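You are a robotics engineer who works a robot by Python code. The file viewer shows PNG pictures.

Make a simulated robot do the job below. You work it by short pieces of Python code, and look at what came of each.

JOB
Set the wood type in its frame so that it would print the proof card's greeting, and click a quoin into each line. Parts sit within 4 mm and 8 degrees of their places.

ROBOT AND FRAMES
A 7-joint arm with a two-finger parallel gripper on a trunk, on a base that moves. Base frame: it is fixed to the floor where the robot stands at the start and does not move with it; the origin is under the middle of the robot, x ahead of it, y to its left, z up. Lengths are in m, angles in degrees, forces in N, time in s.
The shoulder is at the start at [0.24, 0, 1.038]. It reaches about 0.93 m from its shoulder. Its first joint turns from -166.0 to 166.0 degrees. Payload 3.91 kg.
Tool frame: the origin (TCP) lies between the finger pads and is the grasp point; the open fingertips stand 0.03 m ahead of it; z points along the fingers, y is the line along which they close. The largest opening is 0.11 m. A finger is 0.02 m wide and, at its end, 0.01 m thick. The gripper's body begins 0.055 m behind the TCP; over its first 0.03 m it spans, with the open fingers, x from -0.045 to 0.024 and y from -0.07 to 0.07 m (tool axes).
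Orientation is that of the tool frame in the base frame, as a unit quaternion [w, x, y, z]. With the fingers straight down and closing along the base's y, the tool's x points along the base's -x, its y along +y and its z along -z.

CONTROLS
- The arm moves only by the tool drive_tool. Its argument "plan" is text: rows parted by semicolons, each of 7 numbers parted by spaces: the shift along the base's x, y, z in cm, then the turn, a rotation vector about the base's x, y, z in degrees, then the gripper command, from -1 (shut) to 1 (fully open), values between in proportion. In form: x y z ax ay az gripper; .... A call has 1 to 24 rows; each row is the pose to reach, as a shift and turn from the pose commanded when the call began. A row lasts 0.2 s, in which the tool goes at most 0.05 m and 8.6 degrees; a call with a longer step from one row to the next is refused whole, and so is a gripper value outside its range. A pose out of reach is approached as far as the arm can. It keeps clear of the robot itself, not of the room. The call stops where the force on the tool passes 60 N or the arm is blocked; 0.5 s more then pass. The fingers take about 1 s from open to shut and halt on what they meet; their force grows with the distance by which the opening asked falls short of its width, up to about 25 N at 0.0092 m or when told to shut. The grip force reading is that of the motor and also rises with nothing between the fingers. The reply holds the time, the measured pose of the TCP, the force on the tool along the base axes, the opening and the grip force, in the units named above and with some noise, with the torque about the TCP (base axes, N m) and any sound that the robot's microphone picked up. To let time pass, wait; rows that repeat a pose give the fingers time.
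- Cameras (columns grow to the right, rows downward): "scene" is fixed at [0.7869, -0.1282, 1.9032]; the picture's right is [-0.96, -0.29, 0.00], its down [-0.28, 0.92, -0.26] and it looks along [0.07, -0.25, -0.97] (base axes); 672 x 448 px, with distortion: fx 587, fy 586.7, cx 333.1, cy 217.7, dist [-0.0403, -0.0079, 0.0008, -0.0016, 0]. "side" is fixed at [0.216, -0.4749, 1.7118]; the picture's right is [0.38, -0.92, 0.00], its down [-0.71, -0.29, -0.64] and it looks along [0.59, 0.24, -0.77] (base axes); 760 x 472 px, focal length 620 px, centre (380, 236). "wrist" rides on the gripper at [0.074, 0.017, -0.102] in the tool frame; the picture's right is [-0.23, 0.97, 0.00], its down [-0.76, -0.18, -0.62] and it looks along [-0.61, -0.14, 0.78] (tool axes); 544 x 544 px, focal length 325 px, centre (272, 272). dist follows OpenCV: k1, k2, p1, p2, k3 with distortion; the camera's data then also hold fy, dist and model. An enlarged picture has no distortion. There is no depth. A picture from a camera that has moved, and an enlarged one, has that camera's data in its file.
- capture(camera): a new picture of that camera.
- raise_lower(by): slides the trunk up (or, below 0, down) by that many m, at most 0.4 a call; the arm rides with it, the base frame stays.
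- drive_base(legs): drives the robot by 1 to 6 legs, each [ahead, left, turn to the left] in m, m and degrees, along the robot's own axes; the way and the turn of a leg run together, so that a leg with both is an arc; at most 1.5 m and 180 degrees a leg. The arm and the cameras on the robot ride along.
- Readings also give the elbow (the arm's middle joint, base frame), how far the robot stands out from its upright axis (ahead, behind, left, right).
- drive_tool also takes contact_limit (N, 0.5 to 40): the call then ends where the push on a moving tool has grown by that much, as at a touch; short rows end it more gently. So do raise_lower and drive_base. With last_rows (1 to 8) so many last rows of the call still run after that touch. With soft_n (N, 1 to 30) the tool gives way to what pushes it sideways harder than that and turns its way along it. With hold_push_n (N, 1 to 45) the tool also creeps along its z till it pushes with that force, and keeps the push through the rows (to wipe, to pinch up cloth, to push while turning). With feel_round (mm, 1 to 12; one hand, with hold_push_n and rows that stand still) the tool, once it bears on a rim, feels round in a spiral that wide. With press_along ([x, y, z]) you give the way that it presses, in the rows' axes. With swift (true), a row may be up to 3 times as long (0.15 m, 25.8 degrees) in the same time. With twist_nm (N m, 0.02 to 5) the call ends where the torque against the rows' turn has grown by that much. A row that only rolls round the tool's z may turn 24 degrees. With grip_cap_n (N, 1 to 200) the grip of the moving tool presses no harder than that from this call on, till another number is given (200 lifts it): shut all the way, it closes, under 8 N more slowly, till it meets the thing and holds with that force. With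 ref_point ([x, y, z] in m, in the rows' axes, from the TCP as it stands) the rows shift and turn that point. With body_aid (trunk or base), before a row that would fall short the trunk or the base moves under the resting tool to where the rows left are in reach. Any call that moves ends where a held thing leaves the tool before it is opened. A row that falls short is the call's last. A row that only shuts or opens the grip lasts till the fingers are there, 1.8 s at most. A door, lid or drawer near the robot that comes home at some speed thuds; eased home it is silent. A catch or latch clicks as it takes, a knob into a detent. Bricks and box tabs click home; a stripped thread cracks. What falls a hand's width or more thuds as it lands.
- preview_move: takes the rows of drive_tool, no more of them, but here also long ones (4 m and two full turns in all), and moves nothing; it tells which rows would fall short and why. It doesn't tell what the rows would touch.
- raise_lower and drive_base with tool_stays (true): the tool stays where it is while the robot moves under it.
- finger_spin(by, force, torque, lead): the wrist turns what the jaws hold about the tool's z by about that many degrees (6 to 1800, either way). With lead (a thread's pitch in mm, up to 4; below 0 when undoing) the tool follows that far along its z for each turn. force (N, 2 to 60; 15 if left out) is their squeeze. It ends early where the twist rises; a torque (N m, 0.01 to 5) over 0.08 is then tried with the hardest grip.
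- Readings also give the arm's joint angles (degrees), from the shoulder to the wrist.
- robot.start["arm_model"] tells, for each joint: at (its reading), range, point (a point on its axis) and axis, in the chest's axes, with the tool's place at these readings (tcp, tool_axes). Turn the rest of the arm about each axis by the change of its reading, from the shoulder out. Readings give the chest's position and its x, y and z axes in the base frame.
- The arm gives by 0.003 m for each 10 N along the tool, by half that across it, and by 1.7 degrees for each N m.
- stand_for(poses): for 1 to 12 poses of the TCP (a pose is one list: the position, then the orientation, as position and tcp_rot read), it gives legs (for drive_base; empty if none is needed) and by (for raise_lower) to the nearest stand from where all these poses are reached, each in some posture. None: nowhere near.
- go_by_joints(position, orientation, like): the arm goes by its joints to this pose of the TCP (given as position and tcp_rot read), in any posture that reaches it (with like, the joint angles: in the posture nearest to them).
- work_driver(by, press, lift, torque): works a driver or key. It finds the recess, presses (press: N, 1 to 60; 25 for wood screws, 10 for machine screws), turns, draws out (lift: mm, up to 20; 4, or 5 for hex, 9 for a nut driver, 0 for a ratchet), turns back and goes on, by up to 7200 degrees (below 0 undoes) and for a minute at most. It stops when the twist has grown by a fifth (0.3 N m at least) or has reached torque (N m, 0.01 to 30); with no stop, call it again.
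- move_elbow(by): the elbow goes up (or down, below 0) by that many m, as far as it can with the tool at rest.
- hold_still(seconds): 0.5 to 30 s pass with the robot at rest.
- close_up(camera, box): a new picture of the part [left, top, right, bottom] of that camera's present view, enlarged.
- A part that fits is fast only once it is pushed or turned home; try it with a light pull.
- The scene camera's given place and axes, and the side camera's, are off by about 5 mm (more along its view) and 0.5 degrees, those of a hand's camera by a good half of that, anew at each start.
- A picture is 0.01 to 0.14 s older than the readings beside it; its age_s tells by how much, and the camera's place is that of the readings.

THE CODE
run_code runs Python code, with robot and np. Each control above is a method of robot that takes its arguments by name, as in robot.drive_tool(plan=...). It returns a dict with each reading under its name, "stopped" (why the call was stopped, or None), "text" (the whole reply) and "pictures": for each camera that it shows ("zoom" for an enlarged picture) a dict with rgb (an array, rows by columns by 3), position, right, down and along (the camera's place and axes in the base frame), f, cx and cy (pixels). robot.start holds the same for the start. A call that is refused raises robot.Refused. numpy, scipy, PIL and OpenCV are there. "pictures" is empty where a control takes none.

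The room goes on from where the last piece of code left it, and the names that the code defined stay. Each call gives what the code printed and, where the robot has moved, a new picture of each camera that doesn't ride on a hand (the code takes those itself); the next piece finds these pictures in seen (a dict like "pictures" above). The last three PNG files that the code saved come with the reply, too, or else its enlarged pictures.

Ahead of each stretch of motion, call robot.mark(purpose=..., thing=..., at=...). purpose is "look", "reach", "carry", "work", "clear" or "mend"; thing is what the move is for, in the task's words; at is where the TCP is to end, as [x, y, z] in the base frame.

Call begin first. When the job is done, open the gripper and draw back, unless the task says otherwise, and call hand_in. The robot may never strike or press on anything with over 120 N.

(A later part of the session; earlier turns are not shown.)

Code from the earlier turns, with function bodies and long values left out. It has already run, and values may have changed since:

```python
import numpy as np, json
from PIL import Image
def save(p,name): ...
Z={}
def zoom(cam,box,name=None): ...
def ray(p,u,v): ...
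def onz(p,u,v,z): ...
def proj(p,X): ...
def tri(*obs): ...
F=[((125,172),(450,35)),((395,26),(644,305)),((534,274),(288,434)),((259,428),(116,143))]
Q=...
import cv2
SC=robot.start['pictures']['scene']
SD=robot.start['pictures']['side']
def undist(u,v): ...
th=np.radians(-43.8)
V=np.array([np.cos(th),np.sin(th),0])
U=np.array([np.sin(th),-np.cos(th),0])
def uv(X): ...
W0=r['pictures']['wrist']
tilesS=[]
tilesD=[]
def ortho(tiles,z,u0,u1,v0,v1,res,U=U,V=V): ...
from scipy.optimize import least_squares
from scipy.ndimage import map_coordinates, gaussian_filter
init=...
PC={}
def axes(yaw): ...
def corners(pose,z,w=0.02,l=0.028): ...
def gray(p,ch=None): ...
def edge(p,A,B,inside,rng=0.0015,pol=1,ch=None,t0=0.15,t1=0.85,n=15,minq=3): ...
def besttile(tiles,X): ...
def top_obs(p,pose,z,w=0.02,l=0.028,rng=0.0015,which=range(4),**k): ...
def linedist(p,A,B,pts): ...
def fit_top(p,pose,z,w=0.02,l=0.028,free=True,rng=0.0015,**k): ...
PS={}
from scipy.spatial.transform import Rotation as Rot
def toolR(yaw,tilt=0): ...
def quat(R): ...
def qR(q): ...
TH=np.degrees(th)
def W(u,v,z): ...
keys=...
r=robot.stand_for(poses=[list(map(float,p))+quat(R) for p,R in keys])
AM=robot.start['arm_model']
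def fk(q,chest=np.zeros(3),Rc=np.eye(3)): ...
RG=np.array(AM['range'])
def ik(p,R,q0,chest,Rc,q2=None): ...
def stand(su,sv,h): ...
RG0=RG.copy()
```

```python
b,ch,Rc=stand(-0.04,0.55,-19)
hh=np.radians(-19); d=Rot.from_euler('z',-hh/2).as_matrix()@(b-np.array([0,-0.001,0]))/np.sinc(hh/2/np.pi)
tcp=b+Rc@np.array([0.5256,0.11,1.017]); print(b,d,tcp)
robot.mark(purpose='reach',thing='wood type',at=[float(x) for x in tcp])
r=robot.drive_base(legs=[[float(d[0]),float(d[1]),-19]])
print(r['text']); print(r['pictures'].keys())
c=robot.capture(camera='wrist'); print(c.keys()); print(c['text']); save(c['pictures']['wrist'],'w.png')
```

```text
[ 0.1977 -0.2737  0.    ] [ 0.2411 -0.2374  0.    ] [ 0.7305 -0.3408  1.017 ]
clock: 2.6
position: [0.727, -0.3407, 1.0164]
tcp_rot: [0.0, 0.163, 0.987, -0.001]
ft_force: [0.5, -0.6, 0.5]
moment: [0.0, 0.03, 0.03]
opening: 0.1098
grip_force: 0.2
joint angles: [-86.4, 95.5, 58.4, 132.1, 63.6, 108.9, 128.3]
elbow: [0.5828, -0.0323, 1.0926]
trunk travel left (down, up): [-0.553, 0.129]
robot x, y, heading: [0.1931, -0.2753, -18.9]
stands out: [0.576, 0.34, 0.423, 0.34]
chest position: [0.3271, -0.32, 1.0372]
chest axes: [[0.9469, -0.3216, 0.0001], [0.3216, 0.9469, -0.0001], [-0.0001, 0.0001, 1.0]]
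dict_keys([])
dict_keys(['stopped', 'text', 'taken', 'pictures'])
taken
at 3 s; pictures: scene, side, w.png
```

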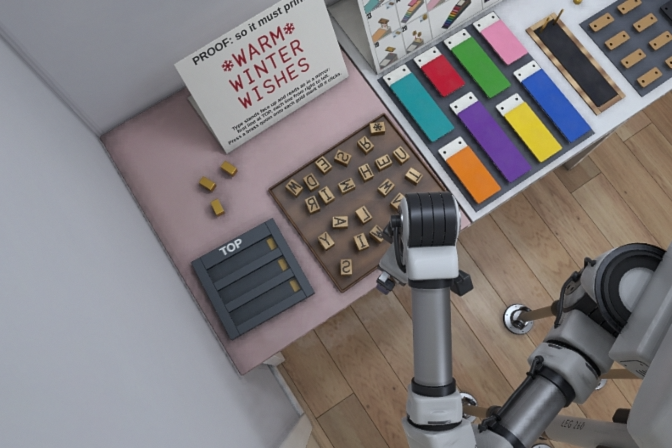

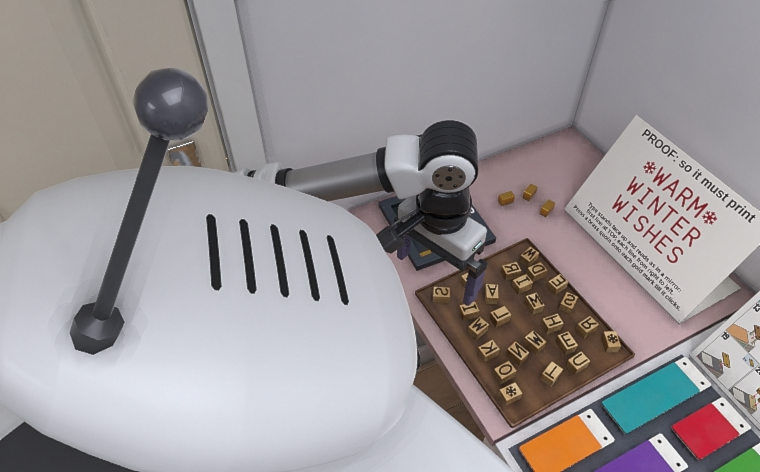

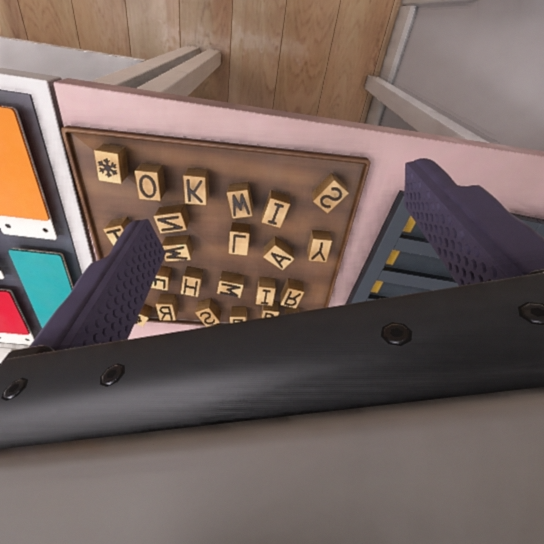

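```python
LAST=r
def wtiles(boxes):
    return [zoom('wrist',b) for b in boxes]
T0=wtiles([[l,t,l+110,t+110] for l in (80,150,220,290) for t in (135,225)])
for p in T0: print(p['position'],p['along'],p['right'],round(p['f'],1),p['rgb'].shape)
zoom('wrist',[200,160,360,320],'w1')
zoom('wrist',[380,140,544,304],'w2')
zoom('scene',[360,180,500,310],'w3')
```

```text
[ 0.6631 -0.3014  1.1195] [ 0.5285 -0.3277 -0.7832] [0.5279 0.8493 0.0008] 1607.6 (544, 544, 3)
[ 0.6631 -0.3014  1.1195] [ 0.5285 -0.3277 -0.7832] [0.5279 0.8493 0.0008] 1607.6 (544, 544, 3)
[ 0.6631 -0.3014  1.1195] [ 0.5285 -0.3277 -0.7832] [0.5279 0.8493 0.0008] 1607.6 (544, 544, 3)
[ 0.6631 -0.3014  1.1195] [ 0.5285 -0.3277 -0.7832] [0.5279 0.8493 0.0008] 1607.6 (544, 544, 3)
[ 0.6631 -0.3014  1.1195] [ 0.5285 -0.3277 -0.7832] [0.5279 0.8493 0.0008] 1607.6 (544, 544, 3)
[ 0.6631 -0.3014  1.1195] [ 0.5285 -0.3277 -0.7832] [0.5279 0.8493 0.0008] 1607.6 (544, 544, 3)
[ 0.6631 -0.3014  1.1195] [ 0.5285 -0.3277 -0.7832] [0.5279 0.8493 0.0008] 1607.6 (544, 544, 3)
[ 0.6631 -0.3014  1.1195] [ 0.5285 -0.3277 -0.7832] [0.5279 0.8493 0.0008] 1607.6 (544, 544, 3)
at 3 s; pictures: w1.png, w2.png, w3.png
```

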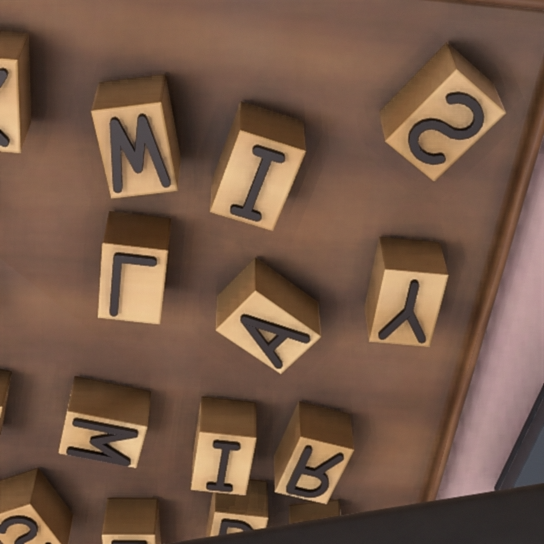

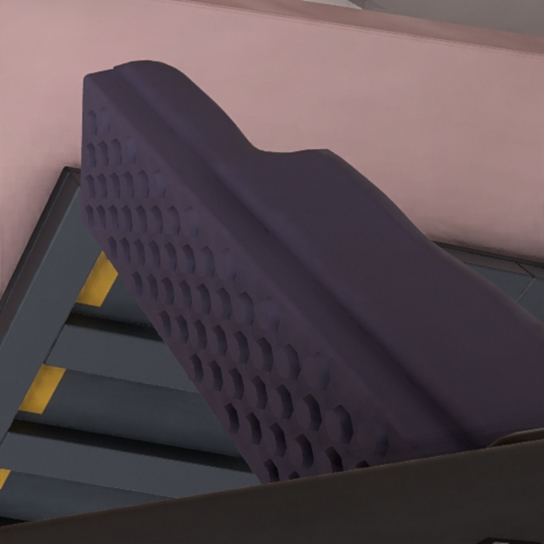

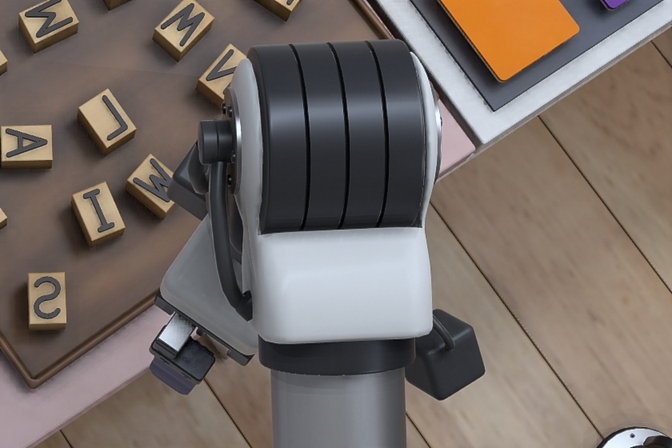

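```python
from PIL import ImageDraw
def camT(p): 
    R=np.stack([p['right'],p['down'],p['along']],1); u_,_,vt=np.linalg.svd(R); return u_@vt,np.array(p['position'],float)
for rr,p in ((robot.start,W0),(LAST,T0[0])):
    Rt=qR(rr['tcp_rot']);Rc_,pc=camT(p); print(Rt.T@(pc-rr['position']));print(Rt.T@Rc_)
print(LAST['position'],LAST['tcp_rot'])
FA=zoom('wrist',[390,140,490,240]);FB=zoom('wrist',[90,200,190,300])
Rt=qR(LAST['tcp_rot']);pt=np.array(LAST['position'])
ims=[]
for p,s in ((FA,1),(FB,-1)):
    im=Image.fromarray(np.clip(p['rgb']*1.6,0,255).astype(np.uint8));d=ImageDraw.Draw(im)
    pts=np.array([[0.01,s*0.055,-0.02],[0.01,s*0.055,0.03],[-0.01,s*0.055,0.03],[-0.01,s*0.055,-0.02]])
    q=proj(p,pt+pts@Rt.T);d.line([tuple(x) for x in q],fill=(0,255,0))
    q=proj(p,pt+np.array([[0.01,s*0.055,0.03],[0.01,s*0.065,0.03],[0.01,s*0.065,0.01]])@Rt.T);d.line([tuple(x) for x in q],fill=(0,255,0))
    ims.append(np.array(im))
Image.fromarray(np.hstack(ims)).save('a.png')
```

```text
[ 0.0725  0.0185 -0.1021]
[[-0.2272 -0.7629 -0.6052]
 [ 0.9738 -0.1765 -0.1431]
 [ 0.0024 -0.6219  0.7831]]
[ 0.0731  0.0165 -0.1032]
[[-0.2268 -0.7628 -0.6055]
 [ 0.9739 -0.1793 -0.1389]
 [-0.0027 -0.6212  0.7836]]
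[0.727, -0.3407, 1.0164] [0.0, 0.163, 0.987, -0.001]
at 3 s; pictures: a.png
```

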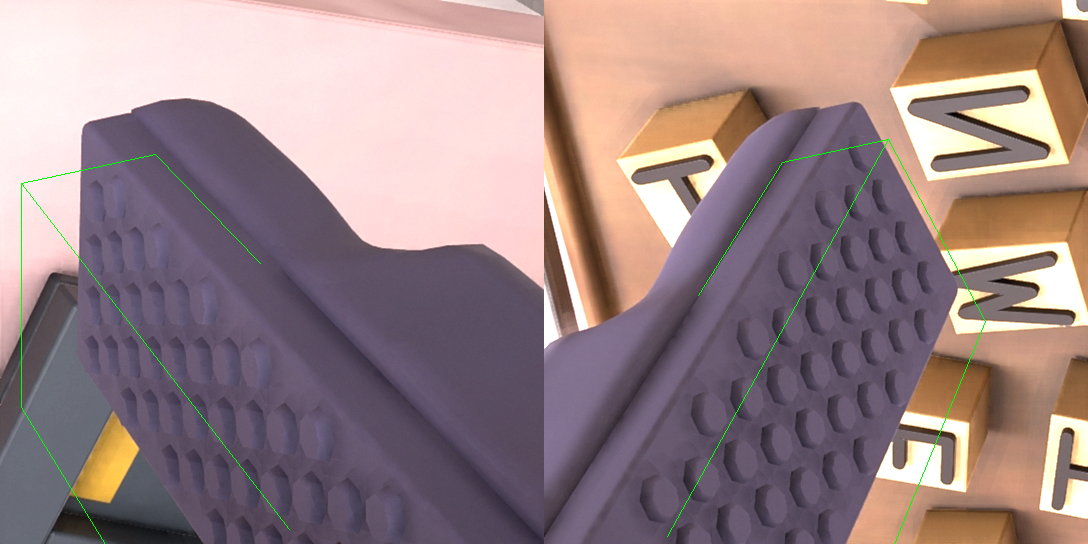

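```python
def corr(p,d):
    """picture dict with pose corrected by d (3 shift in camera axes [m], 3 rotvec in camera axes [rad])"""
    R,t=camT(p); R2=R@Rot.from_rotvec(d[3:]).as_matrix()
    q=dict(p); q.update(position=t+R@d[:3],right=R2[:,0],down=R2[:,1],along=R2[:,2]); return q
def nrm(p,pts): return np.c_[(pts[:,0]-p['cx'])/p['f'],(pts[:,1]-p['cy'])/p['f'],np.ones(len(pts))]
names=list(PS)
# rough correspondences by centre search: find the xy shift of each view on the plane
def shift_search(tiles,z,rng=0.03):
    A=ortho(tilesS,0.818,-0.40,-0.06,0.78,1.08,0.0005).astype(np.float32)
    B=ortho(tiles,z,-0.40,-0.06,0.78,1.08,0.0005).astype(np.float32)
    out={}
    for n in names:
        u_,v_,_=uv(np.r_[PS[n][:2],0]);a=int(round((u_+0.40)/0.0005));b=int(round((1.08-v_)/0.0005))
        t=A[b-24:b+24,a-24:a+24,0];k=int(rng/0.0005)
        y0,x0=max(0,b-24-k),max(0,a-24-k);S=B[y0:b+24+k,x0:a+24+k,0]
        m=cv2.matchTemplate(S,t,cv2.TM_CCOEFF_NORMED);_,mx,_,l=cv2.minMaxLoc(m)
        out[n]=((x0+l[0]-(a-24))*0.0005*U-(y0+l[1]-(b-24))*0.0005*V,mx)
    return out
shW=shift_search(T0,0.818,0.02);shD=shift_search(tilesD,0.818,0.025)
for n in names: print(n,shW[n][0][:2]*1000,round(shW[n][1],2),shD[n][0][:2]*1000,round(shD[n][1],2))
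```

```text
W1 [-7.8598 20.6996] 0.37 [  8.7944 -14.6683] 0.89
D [-0.2424 -5.3095] 0.31 [  8.0874 -14.6831] 0.88
E1 [-17.4166   4.2324] 0.38 [  8.4483 -15.0292] 0.88
S1 [-0.9049 -7.4452] 0.83 [  8.0874 -14.6831] 0.89
R2 [-1.9283 -9.2348] 0.88 [  7.7266 -14.337 ] 0.89
X1 [-2.2744 -9.5957] 0.48 [  7.0196 -14.3518] 0.9
R1 [-0.2572 -4.6026] 0.82 [  8.4335 -14.3222] 0.83
I1 [-0.5885 -5.6704] 0.92 [  8.4335 -14.3222] 0.92
M [-1.6415 -6.0461] 0.79 [  8.0726 -13.9761] 0.89
H [-2.6797 -7.1288] 0.9 [  8.0726 -13.9761] 0.88
E2 [ 3.9104 -0.979 ] 0.58 [  7.7118 -13.6301] 0.93
U [-10.9558 -17.2038] 0.32 [  7.0048 -13.6449] 0.9
W2 [-3.7476 -6.7975] 0.82 [  7.3657 -13.9909] 0.89
T [-5.8388 -8.2558] 0.36 [  7.0048 -13.6449] 0.92
A [-2.032  -4.2861] 0.91 [  8.4187 -13.6153] 0.92
L [-3.0702 -5.3688] 0.92 [  8.0726 -13.9761] 0.91
Y [-2.0616 -2.8722] 0.89 [  8.7796 -13.9613] 0.9
N [-4.8154 -6.4662] 0.84 [  7.3509 -13.284 ] 0.89
I2 [-3.4607 -3.6088] 0.89 [  8.4187 -13.6153] 0.87
W3 [-4.1529 -4.3306] 0.93 [  8.0578 -13.2692] 0.89
K [-5.1911 -5.4132] 0.93 [  8.0578 -13.2692] 0.87
O [-6.2293 -6.4958] 0.87 [  7.3509 -13.284 ] 0.87
X2 [-6.9214 -7.2176] 0.9 [  6.99   -12.9379] 0.9
S2 [-3.1443 -1.834 ] 0.81 [  8.4187 -13.6153] 0.83
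at 3 s; pictures: none, as the robot has not moved
```

```python
from scipy.sparse import lil_matrix
# ---- parameter store
PAR={'scene':np.zeros(6),'side':np.zeros(6),'wrist':np.zeros(6),'zt':np.array([0.82]),'ht':np.array([0.022]),'bias':np.zeros(3),'fw':np.array([0.01,0.03])}
PRI={'scene':(np.zeros(6),np.r_[.005,.005,.009,[np.radians(.5)]*3]),'side':(np.zeros(6),np.r_[.005,.005,.009,[np.radians(.5)]*3]),
     'wrist':(np.zeros(6),np.r_[.003,.003,.005,[np.radians(.3)]*3]),'bias':(np.zeros(3),np.ones(3)*0.0002),'fw':(np.array([0.01,0.03]),np.array([0.0003,0.0005])),'ht':(np.array([0.022]),np.array([0.005]))}
for n in names: PAR['p'+n]=PS[n].copy()
VIEW={'S':('scene',)+camT(tilesS[0]),'D':('side',)+camT(tilesD[0])}
def add_view(vid,p,sig=(0.0005,0.08)):
    VIEW[vid]=('wrist',)+camT(p); PAR['v'+vid]=np.zeros(6); PRI['v'+vid]=(np.zeros(6),np.r_[[sig[0]]*3,[np.radians(sig[1])]*3])
add_view('0',T0[0])
def viewpose(vid,P):
    k,R,t=VIEW[vid];d=P[k]+(P['v'+vid] if k=='wrist' else 0)
    return R@Rot.from_rotvec(d[3:]).as_matrix(),t+R@d[:3]
def vp(vid,p):
    R,t=viewpose(vid,PAR);q=dict(p);q.update(position=t,right=R[:,0],down=R[:,1],along=R[:,2]);return q
KI={'scene':0,'side':1,'wrist':2}
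def seg(key,P,kind):
    b=P['bias'][KI[kind]]
    if key[0]=='top':
        C=corners(P['p'+key[1]],P['zt'][0],0.02+b,0.028+b);return C[key[2]],C[(key[2]+1)%4]
    if key[0]=='bot':
        C=corners(P['p'+key[1]],P['zt'][0]-P['ht'][0]);return C[key[2]],C[(key[2]+1)%4]
    return SEGX[key[0]](key,P)
SEGX={}
OBS=[]  # (vid,key,rays(2x3),sigma)
def add_top(vid,tiles,ns,shift=None,rng=0.0015,sig=0.00012,minq=8,need4=True):
    k=0
    for n in ns:
        pose=PAR['p'+n].copy();z=PAR['zt'][0]
        if shift is not None: pose[:2]+=shift[n][0][:2];z=0.818;tl=tiles
        else: tl=[vp(vid,p) for p in tiles]
        p,m=besttile(tl,np.r_[pose[:2],z])
        if m<20: continue
        x,kk,e=fit_top(p,pose,z,rng=rng,minq=minq)
        if need4 and (kk<4 or abs(x[3]-0.02)>0.0007 or abs(x[4]-0.028)>0.0008): print('skip',vid,n,kk,x[3:]);continue
        for i,pts,q in top_obs(p,x[:3],z,x[3],x[4],0.0006,minq=minq): OBS.append((vid,('top',n,i),nrm(p,pts),sig));k+=1
    return k
z0={n:(np.zeros(3),1) for n in names}
print(add_top('S',tilesS,names,z0),add_top('D',tilesD,names,shD,sig=0.0002),add_top('0',T0,[n for n in names if shW[n][1]>0.8 and n not in('S1','R2','W2')],shW))
# nominal hand-eye (tool->cam), exact from the start
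Rt0=np.diag([-1,1,-1.]);HE_R=Rt0.T@camT(W0)[0];HE_t=np.array([0.074,0.017,-0.102])
print(HE_R)
FING=[(nrm(FA,np.array([[82,122.]]))[0],1,1,0.1098),(nrm(FA,np.array([[78,358.]]))[0],-1,1,0.1098),(nrm(FB,np.array([[315,100.]]))[0],1,-1,0.1098),(nrm(FB,np.array([[415,287.]]))[0],-1,-1,0.1098)]
def handeye(P):
    d=P['wrist'];return HE_R@Rot.from_rotvec(d[3:]).as_matrix(),HE_t+HE_R@d[:3]
EXTRA=[]
def solve(verbose=True,loss='soft_l1'):
    ks=list(PAR);sz=[len(PAR[k]) for k in ks];off=np.r_[0,np.cumsum(sz)];x0=np.concatenate([PAR[k] for k in ks])
    sc=np.concatenate([np.array([.001,.001,1]) if (k[0] in 'pq' and len(PAR[k])==3) or k=='fpose' else np.full(len(PAR[k]),.001) for k in ks])
    un=lambda x:{k:x[off[i]:off[i+1]] for i,k in enumerate(ks)}
    groups={}
    for j,o in enumerate(OBS): groups.setdefault((o[1],VIEW[o[0]][0]),[]).append(j)
    vids=list(VIEW);vi=np.array([vids.index(o[0]) for o in OBS]);RAY=np.array([o[2] for o in OBS]);SG=np.array([o[3] for o in OBS])
    def res(x):
        P=un(x);VP=[viewpose(v,P) for v in vids];Rs=np.array([a for a,b in VP])[vi];ts=np.array([b for a,b in VP])[vi]
        A=np.zeros((len(OBS),3));B=A.copy()
        for (key,kind),js in groups.items(): A[js],B[js]=seg(key,P,kind)
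        n=np.cross(A-ts,B-ts);n/=np.linalg.norm(n,axis=1)[:,None]
        dep=np.einsum('ij,ij->i',(A+B)/2-ts,Rs[:,:,2])
        out=[(np.einsum('ijk,ilk,ij->il',Rs,RAY,n)*(dep/SG)[:,None]).ravel()]
        R,t=handeye(P)
        for ry,sx,sy,op in FING:
            c=R.T@(np.array([sx*P['fw'][0],sy*op/2,P['fw'][1]])-t);out.append((c[:2]-ry[:2]*c[2])/0.0004)
        for f in EXTRA: out.append(f(P))
        for k,(m,s) in PRI.items(): out.append((P[k]-m)/s)
        return np.concatenate(out)
    def rho(z):
        n=2*len(OBS);r=np.empty((3,len(z)));r[0]=z;r[1]=1;r[2]=0
        t=1+z[:n];r[0,:n]=np.log(t);r[1,:n]=1/t;r[2,:n]=-1/t**2
        if loss=='soft_l1': r[0,:n]=2*(t**.5-1);r[1,:n]=t**-.5;r[2,:n]=-.5*t**-1.5
        return r
    s=least_squares(res,x0,x_scale=sc,loss=rho,f_scale=1.5,max_nfev=25)
    PAR.update({k:v.copy() for k,v in un(s.x).items()})
    cov=np.linalg.pinv((s.jac*sc).T@(s.jac*sc));sd=un(np.sqrt(np.diag(cov))*sc)
    rr=s.fun[:2*len(OBS)].reshape(-1,2)*SG[:,None]*1000
    if verbose:
        for v in vids: 
            if (vi==vids.index(v)).any(): print(v,'n',(vi==vids.index(v)).sum(),'med mm',np.median(np.abs(rr[vi==vids.index(v)])).round(3),'max',np.abs(rr[vi==vids.index(v)]).max().round(2),(np.r_[PAR['v'+v][:3]*1000,np.degrees(PAR['v'+v][3:])].round(2) if 'v'+v in PAR else ''))
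        for k in ('scene','side','wrist'): print(k,PAR[k][:3]*1000,np.degrees(PAR[k][3:]),'sd',(sd[k][:3]*1000).round(2),np.degrees(sd[k][3:]).round(2))
        print('zt',PAR['zt'],sd['zt'],'ht',PAR['ht'],'bias',PAR['bias']*1000,'fw',PAR['fw'],'finger res',s.fun[2*len(OBS):2*len(OBS)+2*len(FING)].round(1))
    return rr,sd
rr,sd=solve()
print(handeye(PAR)[1]); print(PAR['pS2'],sd['pS2'],PS['S2'])
```

```text
skip 0 R1 4 [0.0208 0.0293]
skip 0 I1 4 [0.0209 0.0293]
skip 0 H 4 [0.0207 0.0292]
skip 0 A 4 [0.0208 0.0292]
skip 0 L 4 [0.0208 0.0291]
skip 0 Y 4 [0.0208 0.0291]
skip 0 N 4 [0.0208 0.029 ]
skip 0 I2 4 [0.0208 0.0291]
skip 0 W3 4 [0.0207 0.0291]
skip 0 K 4 [0.0207 0.0291]
skip 0 O 4 [0.0207 0.0291]
skip 0 X2 4 [0.0207 0.0291]
skip 0 S2 4 [0.0209 0.0291]
96 96 0
[[-0.2272 -0.7617 -0.6068]
 [ 0.9738 -0.1777 -0.1416]
 [ 0.     -0.6231  0.7822]]
S n 96 med mm 0.021 max 0.16 
D n 96 med mm 0.027 max 0.13 
scene [ 0.2654 -2.4623  3.4063] [0.1008 0.1857 0.0412] sd [4.23 4.16 5.64] [0.16 0.17 0.3 ]
side [-2.6116 -0.6443  0.1703] [-0.1245 -0.4909 -0.0849] sd [4.14 4.21 5.89] [0.08 0.21 0.25]
wrist [-0.6714  2.9239  9.1366] [-0.1115 -0.0059 -0.0667] sd [0.84 0.8  0.65] [0.29 0.28 0.18]
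zt [0.8246] [0.006] ht [0.022] bias [-0.0505  0.12    0.    ] fw [0.0097 0.03  ] finger res [ 0.  -0.2 -0.3  0.2 -0.  -0.3  0.3  0.5]
[ 0.0664  0.0145 -0.0967]
[  0.8179  -0.3296 -72.0253] [0.0044 0.0046 0.4827] [  0.8203  -0.3252 -72.0424]
at 3 s; pictures: none, as the robot has not moved
```

```python
def add_top2(vid,tiles,ns,rng=0.002,sig=0.00012,minq=8,search=0.0,verbose=False):
    k=[];tl=[vp(vid,p) for p in tiles]
    for n in ns:
        pose=PAR['p'+n].copy();z=PAR['zt'][0]
        p,m=besttile(tl,np.r_[pose[:2],z])
        if m<20: continue
        if search:
            # template of the face from the scene camera
            r_,u_=axes(pose[2]);c=np.r_[pose[:2],z];cu,cv=c@r_,c@u_
            ps,_=besttile([vp('S',t) for t in tilesS],c)
            t=ortho([ps],z,cu-0.0105,cu+0.0105,cv-0.0145,cv+0.0145,0.00025,r_,u_)[...,0]
            S=ortho([p],z,cu-0.0105-search,cu+0.0105+search,cv-0.0145-search,cv+0.0145+search,0.00025,r_,u_)[...,0]
            _,mx,_,l=cv2.minMaxLoc(cv2.matchTemplate(S,t,cv2.TM_CCOEFF_NORMED))
            if mx<0.7: continue
            pose[:2]+=((l[0]*0.00025-search)*r_-(l[1]*0.00025-search)*u_)[:2]
        x,kk,e=fit_top(p,pose,z,rng=0.001 if search else rng,minq=minq)
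        if kk<4 or abs(x[3]-0.02)>0.0008 or abs(x[4]-0.028)>0.001 or e>0.15:
            if verbose: print('skip',vid,n,kk,x[3:],e)
            continue
        for i,pts,q in top_obs(p,x[:3],z,x[3],x[4],0.0006,minq=minq): OBS.append((vid,('top',n,i),nrm(p,pts),sig))
        k.append(n)
    return k
print(add_top2('0',T0,names,search=0.008,verbose=True))
rr,sd=solve()
print(handeye(PAR)[1]); print(PAR['pS2'],sd['pS2'],PS['S2'])
```

```text
skip 0 M 3 [0.0201 0.028 ] 0.014030727075388175
skip 0 W2 4 [0.0201 0.0273] 0.34342011095662656
['S1', 'R2', 'R1', 'I1', 'H', 'A', 'L', 'Y', 'N', 'I2', 'W3', 'K', 'O', 'X2', 'S2']
S n 96 med mm 0.025 max 0.19 
D n 96 med mm 0.022 max 0.13 
0 n 60 med mm 0.025 max 0.1 [ 0.04 -0.01 -0.03  0.01 -0.01  0.01]
scene [ 0.8854 -3.5249  6.5256] [ 0.1024  0.1991 -0.1198] sd [2.42 2.29 2.24] [0.12 0.13 0.16]
side [1.1291 1.2211 1.4066] [-0.1298 -0.6138 -0.199 ] sd [1.95 1.4  2.28] [0.07 0.12 0.13]
wrist [-0.2325  3.3302  9.1874] [ 0.0533 -0.1655 -0.0523] sd [0.39 0.44 0.63] [0.09 0.13 0.13]
zt [0.8236] [0.0012] ht [0.022] bias [-0.0858  0.0861  0.0723] fw [0.0097 0.03  ] finger res [-0.1 -0.4 -0.3  0.1  0.  -0.2  0.4  0.7]
[ 0.0659  0.0149 -0.0969]
[  0.8173  -0.3314 -71.7867] [0.0007 0.0007 0.3261] [  0.8203  -0.3252 -72.0424]
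at 3 s; pictures: none, as the robot has not moved
```

```python
tS=[vp('S',t) for t in tilesS];tD=[vp('D',t) for t in tilesD]
for n,v in (('f1','S'),('q1','S'),('d1','D'),('q2','D')): Z[n+'c']=vp(v,Z[n])
for a,b in F: X,e=tri((Z['f1c'],*a),(Z['d1c'],*b));print(X,uv(X),e[0])
for a,b in Q: X,e=tri((Z['q1c'],*a),(Z['q2c'],*b));print(X,uv(X),e[0])
for nm,a,b in [('tbl FL',(240,374),(347,209)),('tbl BL',(101,135),(573,126)),('tbl FR',(471,223),(493,441)),('card bl',(226,153),(565,209)),('card br',(349,77),(681,322)),('card tl',(175,65),(637,116))]:
    X,e=tri((vp('S',SC),*undist(*a)),(vp('D',SD),*b));print(nm,X,uv(X),round(e[0],4))
Oa=ortho(tS,0.8135,-0.62,-0.39,0.80,1.0,0.00025);Ob=ortho(tD,0.8135,-0.62,-0.39,0.80,1.0,0.00025)
Image.fromarray(np.clip(Oa*1.5,0,255).astype(np.uint8)).save('a.png');Image.fromarray(np.clip(Ob*1.8,0,255).astype(np.uint8)).save('b.png')
```

```text
[ 1.0987 -0.258   0.8133] [-0.5743  0.9716  0.8133] 5.776605263862197e-05
[ 0.9791 -0.3835  0.8136] [-0.4009  0.972   0.8136] 9.903459073403526e-05
[ 0.8598 -0.2699  0.8124] [-0.4003  0.8074  0.8124] 0.0003231687288159454
[ 0.9784 -0.1451  0.8144] [-0.5725  0.8066  0.8144] 0.00030057295058959953
[ 1.1026 -0.3778  0.8192] [-0.4905  1.0573  0.8192] 0.00012520018084797996
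[ 1.092  -0.388   0.8189] [-0.4758  1.0567  0.8189] 0.00010246302607979606
[ 1.0723 -0.3687  0.8197] [-0.4761  1.0291  0.8197] 1.895387489867714e-05
[ 1.0834 -0.3579  0.8195] [-0.4916  1.0297  0.8195] 0.00018612359692267173
[ 1.0838 -0.3579  0.8007] [-0.4918  1.03    0.8007] 0.00012540468565788935
[ 1.0731 -0.3686  0.8006] [-0.4767  1.0297  0.8006] 0.00016219817475241114
tbl FL [ 0.9455 -0.0909  0.8039] [-0.5888  0.7454  0.8039] 0.0003
tbl BL [ 1.3681 -0.4501  0.8015] [-0.622   1.299   0.8015] 0.001
tbl FR [ 0.6094 -0.4882  0.7976] [-0.0694  0.7778  0.7976] 0.0007
card bl [ 1.1125 -0.4866  0.8019] [-0.4188  1.1397  0.8019] 0.0002
card br [ 0.9253 -0.7202  0.8064] [-0.1206  1.1664  0.8064] 0.0023
card tl [ 1.1957 -0.5541  0.9924] [-0.4276  1.2465  0.9924] 0.0004
at 3 s; pictures: a.png, b.png
```

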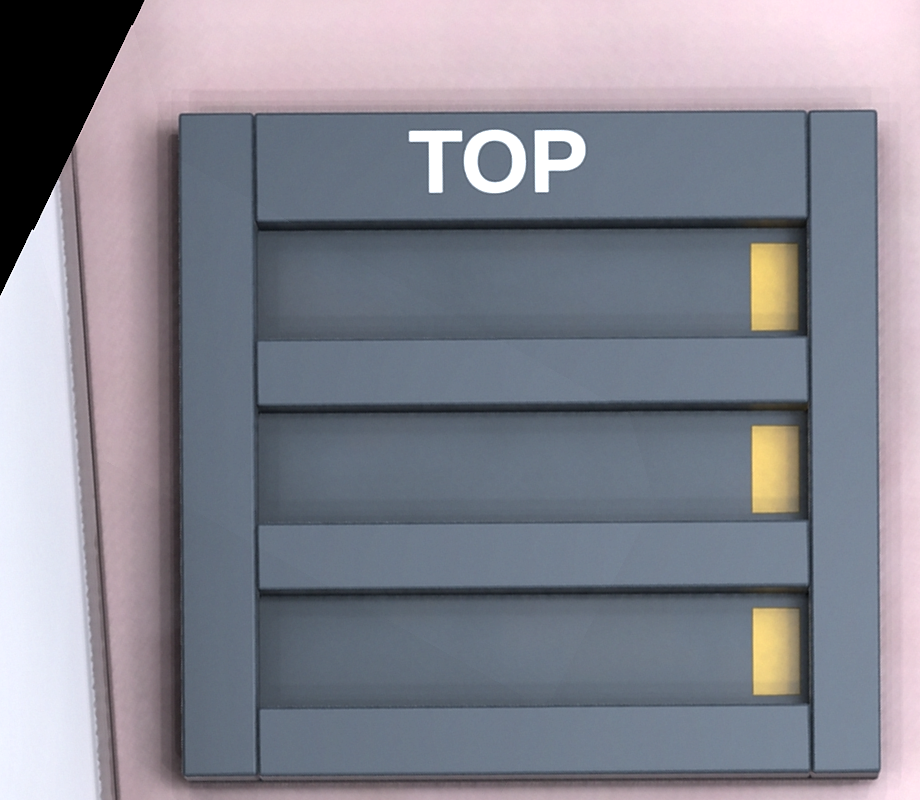

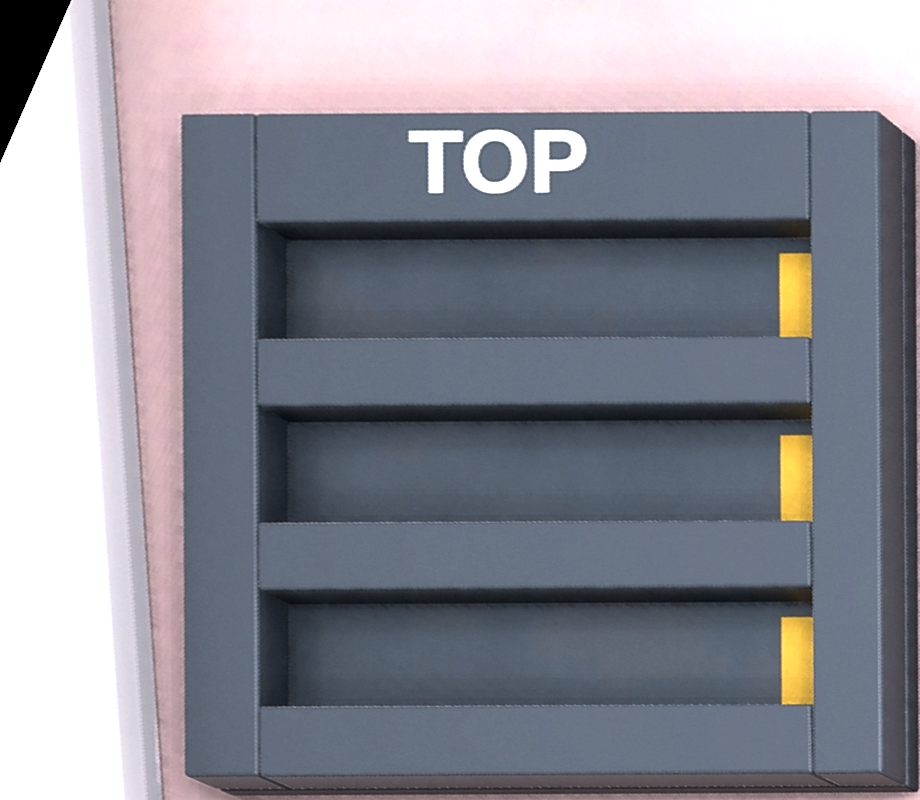

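```python
o=W(-0.62+259*0.00025,1.0-463*0.00025,0)
PAR['fpose']=np.array([o[0],o[1],TH+0.3])
# Ls,pitch,hw,uoL,uoR,voT,voB,ztop,zfloor, mark u0,u1,half v
PAR['fd']=np.array([0.1378,0.0459,0.0148,-0.019,0.155,0.0875,-0.078,0.8132,0.8043,0.1235,0.135,0.011])
PRI['fd']=(PAR['fd'].copy(),np.full(12,0.003))
def FL(P,u,v,z):
    r_,u_=axes(P['fpose'][2]);return np.r_[P['fpose'][:2],0]+r_*u+u_*v+np.array([0,0,z])
def fseg(key,P):
    Ls,pt,hw,uL,uR,vT,vB,zt,zf,m0,m1,mv=P['fd'];t=key[1]
    if t=='out':
        a,b={'T':((uL,vT),(uR,vT)),'B':((uL,vB),(uR,vB)),'L':((uL,vB),(uL,vT)),'R':((uR,vB),(uR,vT))}[key[2]];z=zt
    else:
        c=pt*(1-key[3])
        if t=='slot': u0,u1,h,z=0,Ls,hw,zt
        if t=='floor': u0,u1,h,z=0,Ls,hw,zf
        if t=='mark': u0,u1,h,z=m0,m1,mv,zf+0.0002
        a,b={'T':((u0,c+h),(u1,c+h)),'B':((u0,c-h),(u1,c-h)),'L':((u0,c-h),(u0,c+h)),'R':((u1,c-h),(u1,c+h))}[key[2]]
    return FL(P,*a,z),FL(P,*b,z)
SEGX['f']=fseg
def outward(side):
    r_,u_=axes(PAR['fpose'][2]);return {'T':u_,'B':-u_,'L':-r_,'R':r_}[side]
def add_edge(vid,tiles,key,inside,pol,spans,rng=0.001,sig=0.00015,ch=None,minq=1.5):
    tl=[vp(vid,p) for p in tiles];A,B=seg(key,PAR,VIEW[vid][0]);k=0
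    for t0,t1 in spans:
        a,b=A+(B-A)*t0,A+(B-A)*t1;p,m=besttile(tl,(a+b)/2)
        e=edge(p,a,b,inside,rng,pol,ch=ch,t0=0.0,t1=1.0,minq=minq)
        if e: OBS.append((vid,key,nrm(p,e[0]),sig));k+=1
    return k
long_=[(0.05,0.25),(0.3,0.5),(0.55,0.75)];short=[(0.2,0.8)];outl=[(0.15,0.3),(0.42,0.58),(0.7,0.85)]
def add_frame(vid,tiles,marks='LRTB',rng=0.001):
    cam=viewpose(vid,PAR)[1];k=0
    for s in 'TBLR':
        A,B=fseg(('f','out',s),PAR);vis=(cam-A)@outward(s)>0
        if not vis: k+=add_edge(vid,tiles,('f','out',s),-outward(s),-1,outl,rng)
        for l in range(3):
            A,B=fseg(('f','slot',s,l),PAR);dd=(cam-A);wallvis=-(dd@outward(s))/dd[2]
            if wallvis>0.1 or wallvis<-0.1: k+=add_edge(vid,tiles,('f','slot',s,l),outward(s),1,long_ if s in 'TB' else short,rng)
            if wallvis>0.2: k+=add_edge(vid,tiles,('f','floor',s,l),outward(s),-1,long_ if s in 'TB' else short,rng,sig=0.0003)
            if s in marks and wallvis>-0.3: k+=add_edge(vid,tiles,('f','mark',s,l),-outward(s),1,short,rng,ch=(1,0.3,-1),minq=5)
    return k
n0=len(OBS)
print(add_frame('S',tilesS),add_frame('D',tilesD))
# quoins
QI={'Q1':(496,314,-1),'Q2':(510,138,28),'Q3':(681,111,27)}
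PAR['qd']=np.array([0.015,0.028,0.8195,0.8003]);PRI['qd']=(PAR['qd'].copy(),np.full(4,0.003))
for n,(a,b,t) in QI.items():
    X0=W(-0.64+0.0003*a,1.14-0.0003*b,0.808);p,_=besttile(tilesS,X0);q=proj(p,X0)[0];X=onz(vp('S',p),*q,0.8195)
    PAR['p'+n]=np.array([X[0],X[1],TH+t])
def qseg(key,P):
    w,l,zt,zb=P['qd'];C=corners(P['p'+key[1]],zt if key[3]=='t' else zb,w,l);return C[key[2]],C[(key[2]+1)%4]
SEGX['q']=qseg
def draw(vid,p,keys,gain=1.0):
    p=vp(vid,p);im=Image.fromarray(np.clip(p['rgb']*gain,0,255).astype(np.uint8)).resize((p['rgb'].shape[1]*2,p['rgb'].shape[0]*2),Image.BICUBIC);d=ImageDraw.Draw(im)
    for k in keys:
        A,B=seg(k,PAR,VIEW[vid][0])
        if min((A-p['position'])@p['along'],(B-p['position'])@p['along'])<0.01: continue
        q=proj(p,[A+(B-A)*0.1,A+(B-A)*0.9])*2;d.line([tuple(x) for x in q],fill=(0,255,0))
    return im
rr,sd=solve();print(PAR['fpose'],PAR['fpose'][2]-TH,PAR['fd']*1000,sd['fd']*1000)
for o,r_ in list(zip(OBS,rr))[n0:]:
    if np.abs(r_).max()>0.25: print(o[0],o[1],r_)
QK=[('q',n,i,t) for n in QI for i in range(4) for t in 'tb']
draw('S',Z['q1'],QK).save('a.png');draw('D',Z['q2'],QK).save('b.png')
draw('D',besttile(tD,np.r_[PAR['pA'][:2],0.82])[0] if False else tilesD[7],[(t,n,i) for n in names for i in range(4) for t in ('top','bot')]).save('c.png')
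```

```text
42 45
S n 138 med mm 0.034 max 0.37 
D n 141 med mm 0.037 max 0.37 
0 n 60 med mm 0.026 max 0.09 [ 0.02 -0.03 -0.09  0.02 -0.01  0.01]
scene [-3.8676 -3.8614  7.8384] [ 0.0712  0.4616 -0.1583] sd [2.   1.97 2.15] [0.1  0.1  0.16]
side [2.7306 1.5374 1.2016] [-0.1246 -0.7126 -0.1857] sd [1.84 1.21 2.11] [0.05 0.12 0.13]
wrist [-0.2131  3.5327  9.1527] [ 0.1266 -0.1743 -0.0609] sd [0.39 0.42 0.61] [0.09 0.13 0.13]
zt [0.8236] [0.001] ht [0.022] bias [-0.1089  0.073   0.0563] fw [0.0097 0.0299] finger res [-0.2 -0.4 -0.3  0.1  0.1 -0.2  0.4  0.7]
[  1.0227  -0.2102 -43.4636] 0.3363795516564778 [137.9048  45.9083  14.8688 -18.3933 156.1535  87.6544 -78.0006 813.1194 803.5393 124.5215 136.4287  10.9402] [3.     0.1143 0.0481 0.1228 0.4231 0.221  3.     1.0428 1.0545 0.3446 0.3813 0.0489]
S ('f', 'slot', 'T', 1) [-0.2992 -0.3353]
S ('f', 'slot', 'T', 2) [-0.3393 -0.3716]
S ('f', 'slot', 'B', 0) [0.3594 0.3217]
S ('f', 'slot', 'B', 0) [0.3177 0.2803]
S ('f', 'slot', 'B', 0) [0.2549 0.2179]
S ('f', 'slot', 'B', 1) [0.3266 0.2927]
S ('f', 'slot', 'B', 1) [0.3017 0.2681]
S ('f', 'slot', 'B', 1) [0.2924 0.2592]
S ('f', 'slot', 'B', 2) [0.3116 0.2817]
S ('f', 'slot', 'B', 2) [0.3124 0.2828]
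D ('f', 'slot', 'B', 0) [-0.3384 -0.3736]
D ('f', 'slot', 'B', 0) [-0.3738 -0.3386]
D ('f', 'slot', 'B', 0) [-0.3254 -0.289 ]
D ('f', 'slot', 'B', 1) [-0.3533 -0.3205]
D ('f', 'slot', 'B', 1) [-0.3141 -0.3514]
D ('f', 'slot', 'B', 1) [-0.3146 -0.2794]
D ('f', 'slot', 'B', 2) [-0.2921 -0.3291]
D ('f', 'slot', 'B', 2) [-0.3133 -0.2805]
D ('f', 'slot', 'B', 2) [-0.2432 -0.2828]
at 3 s; pictures: a.png, b.png, c.png
```

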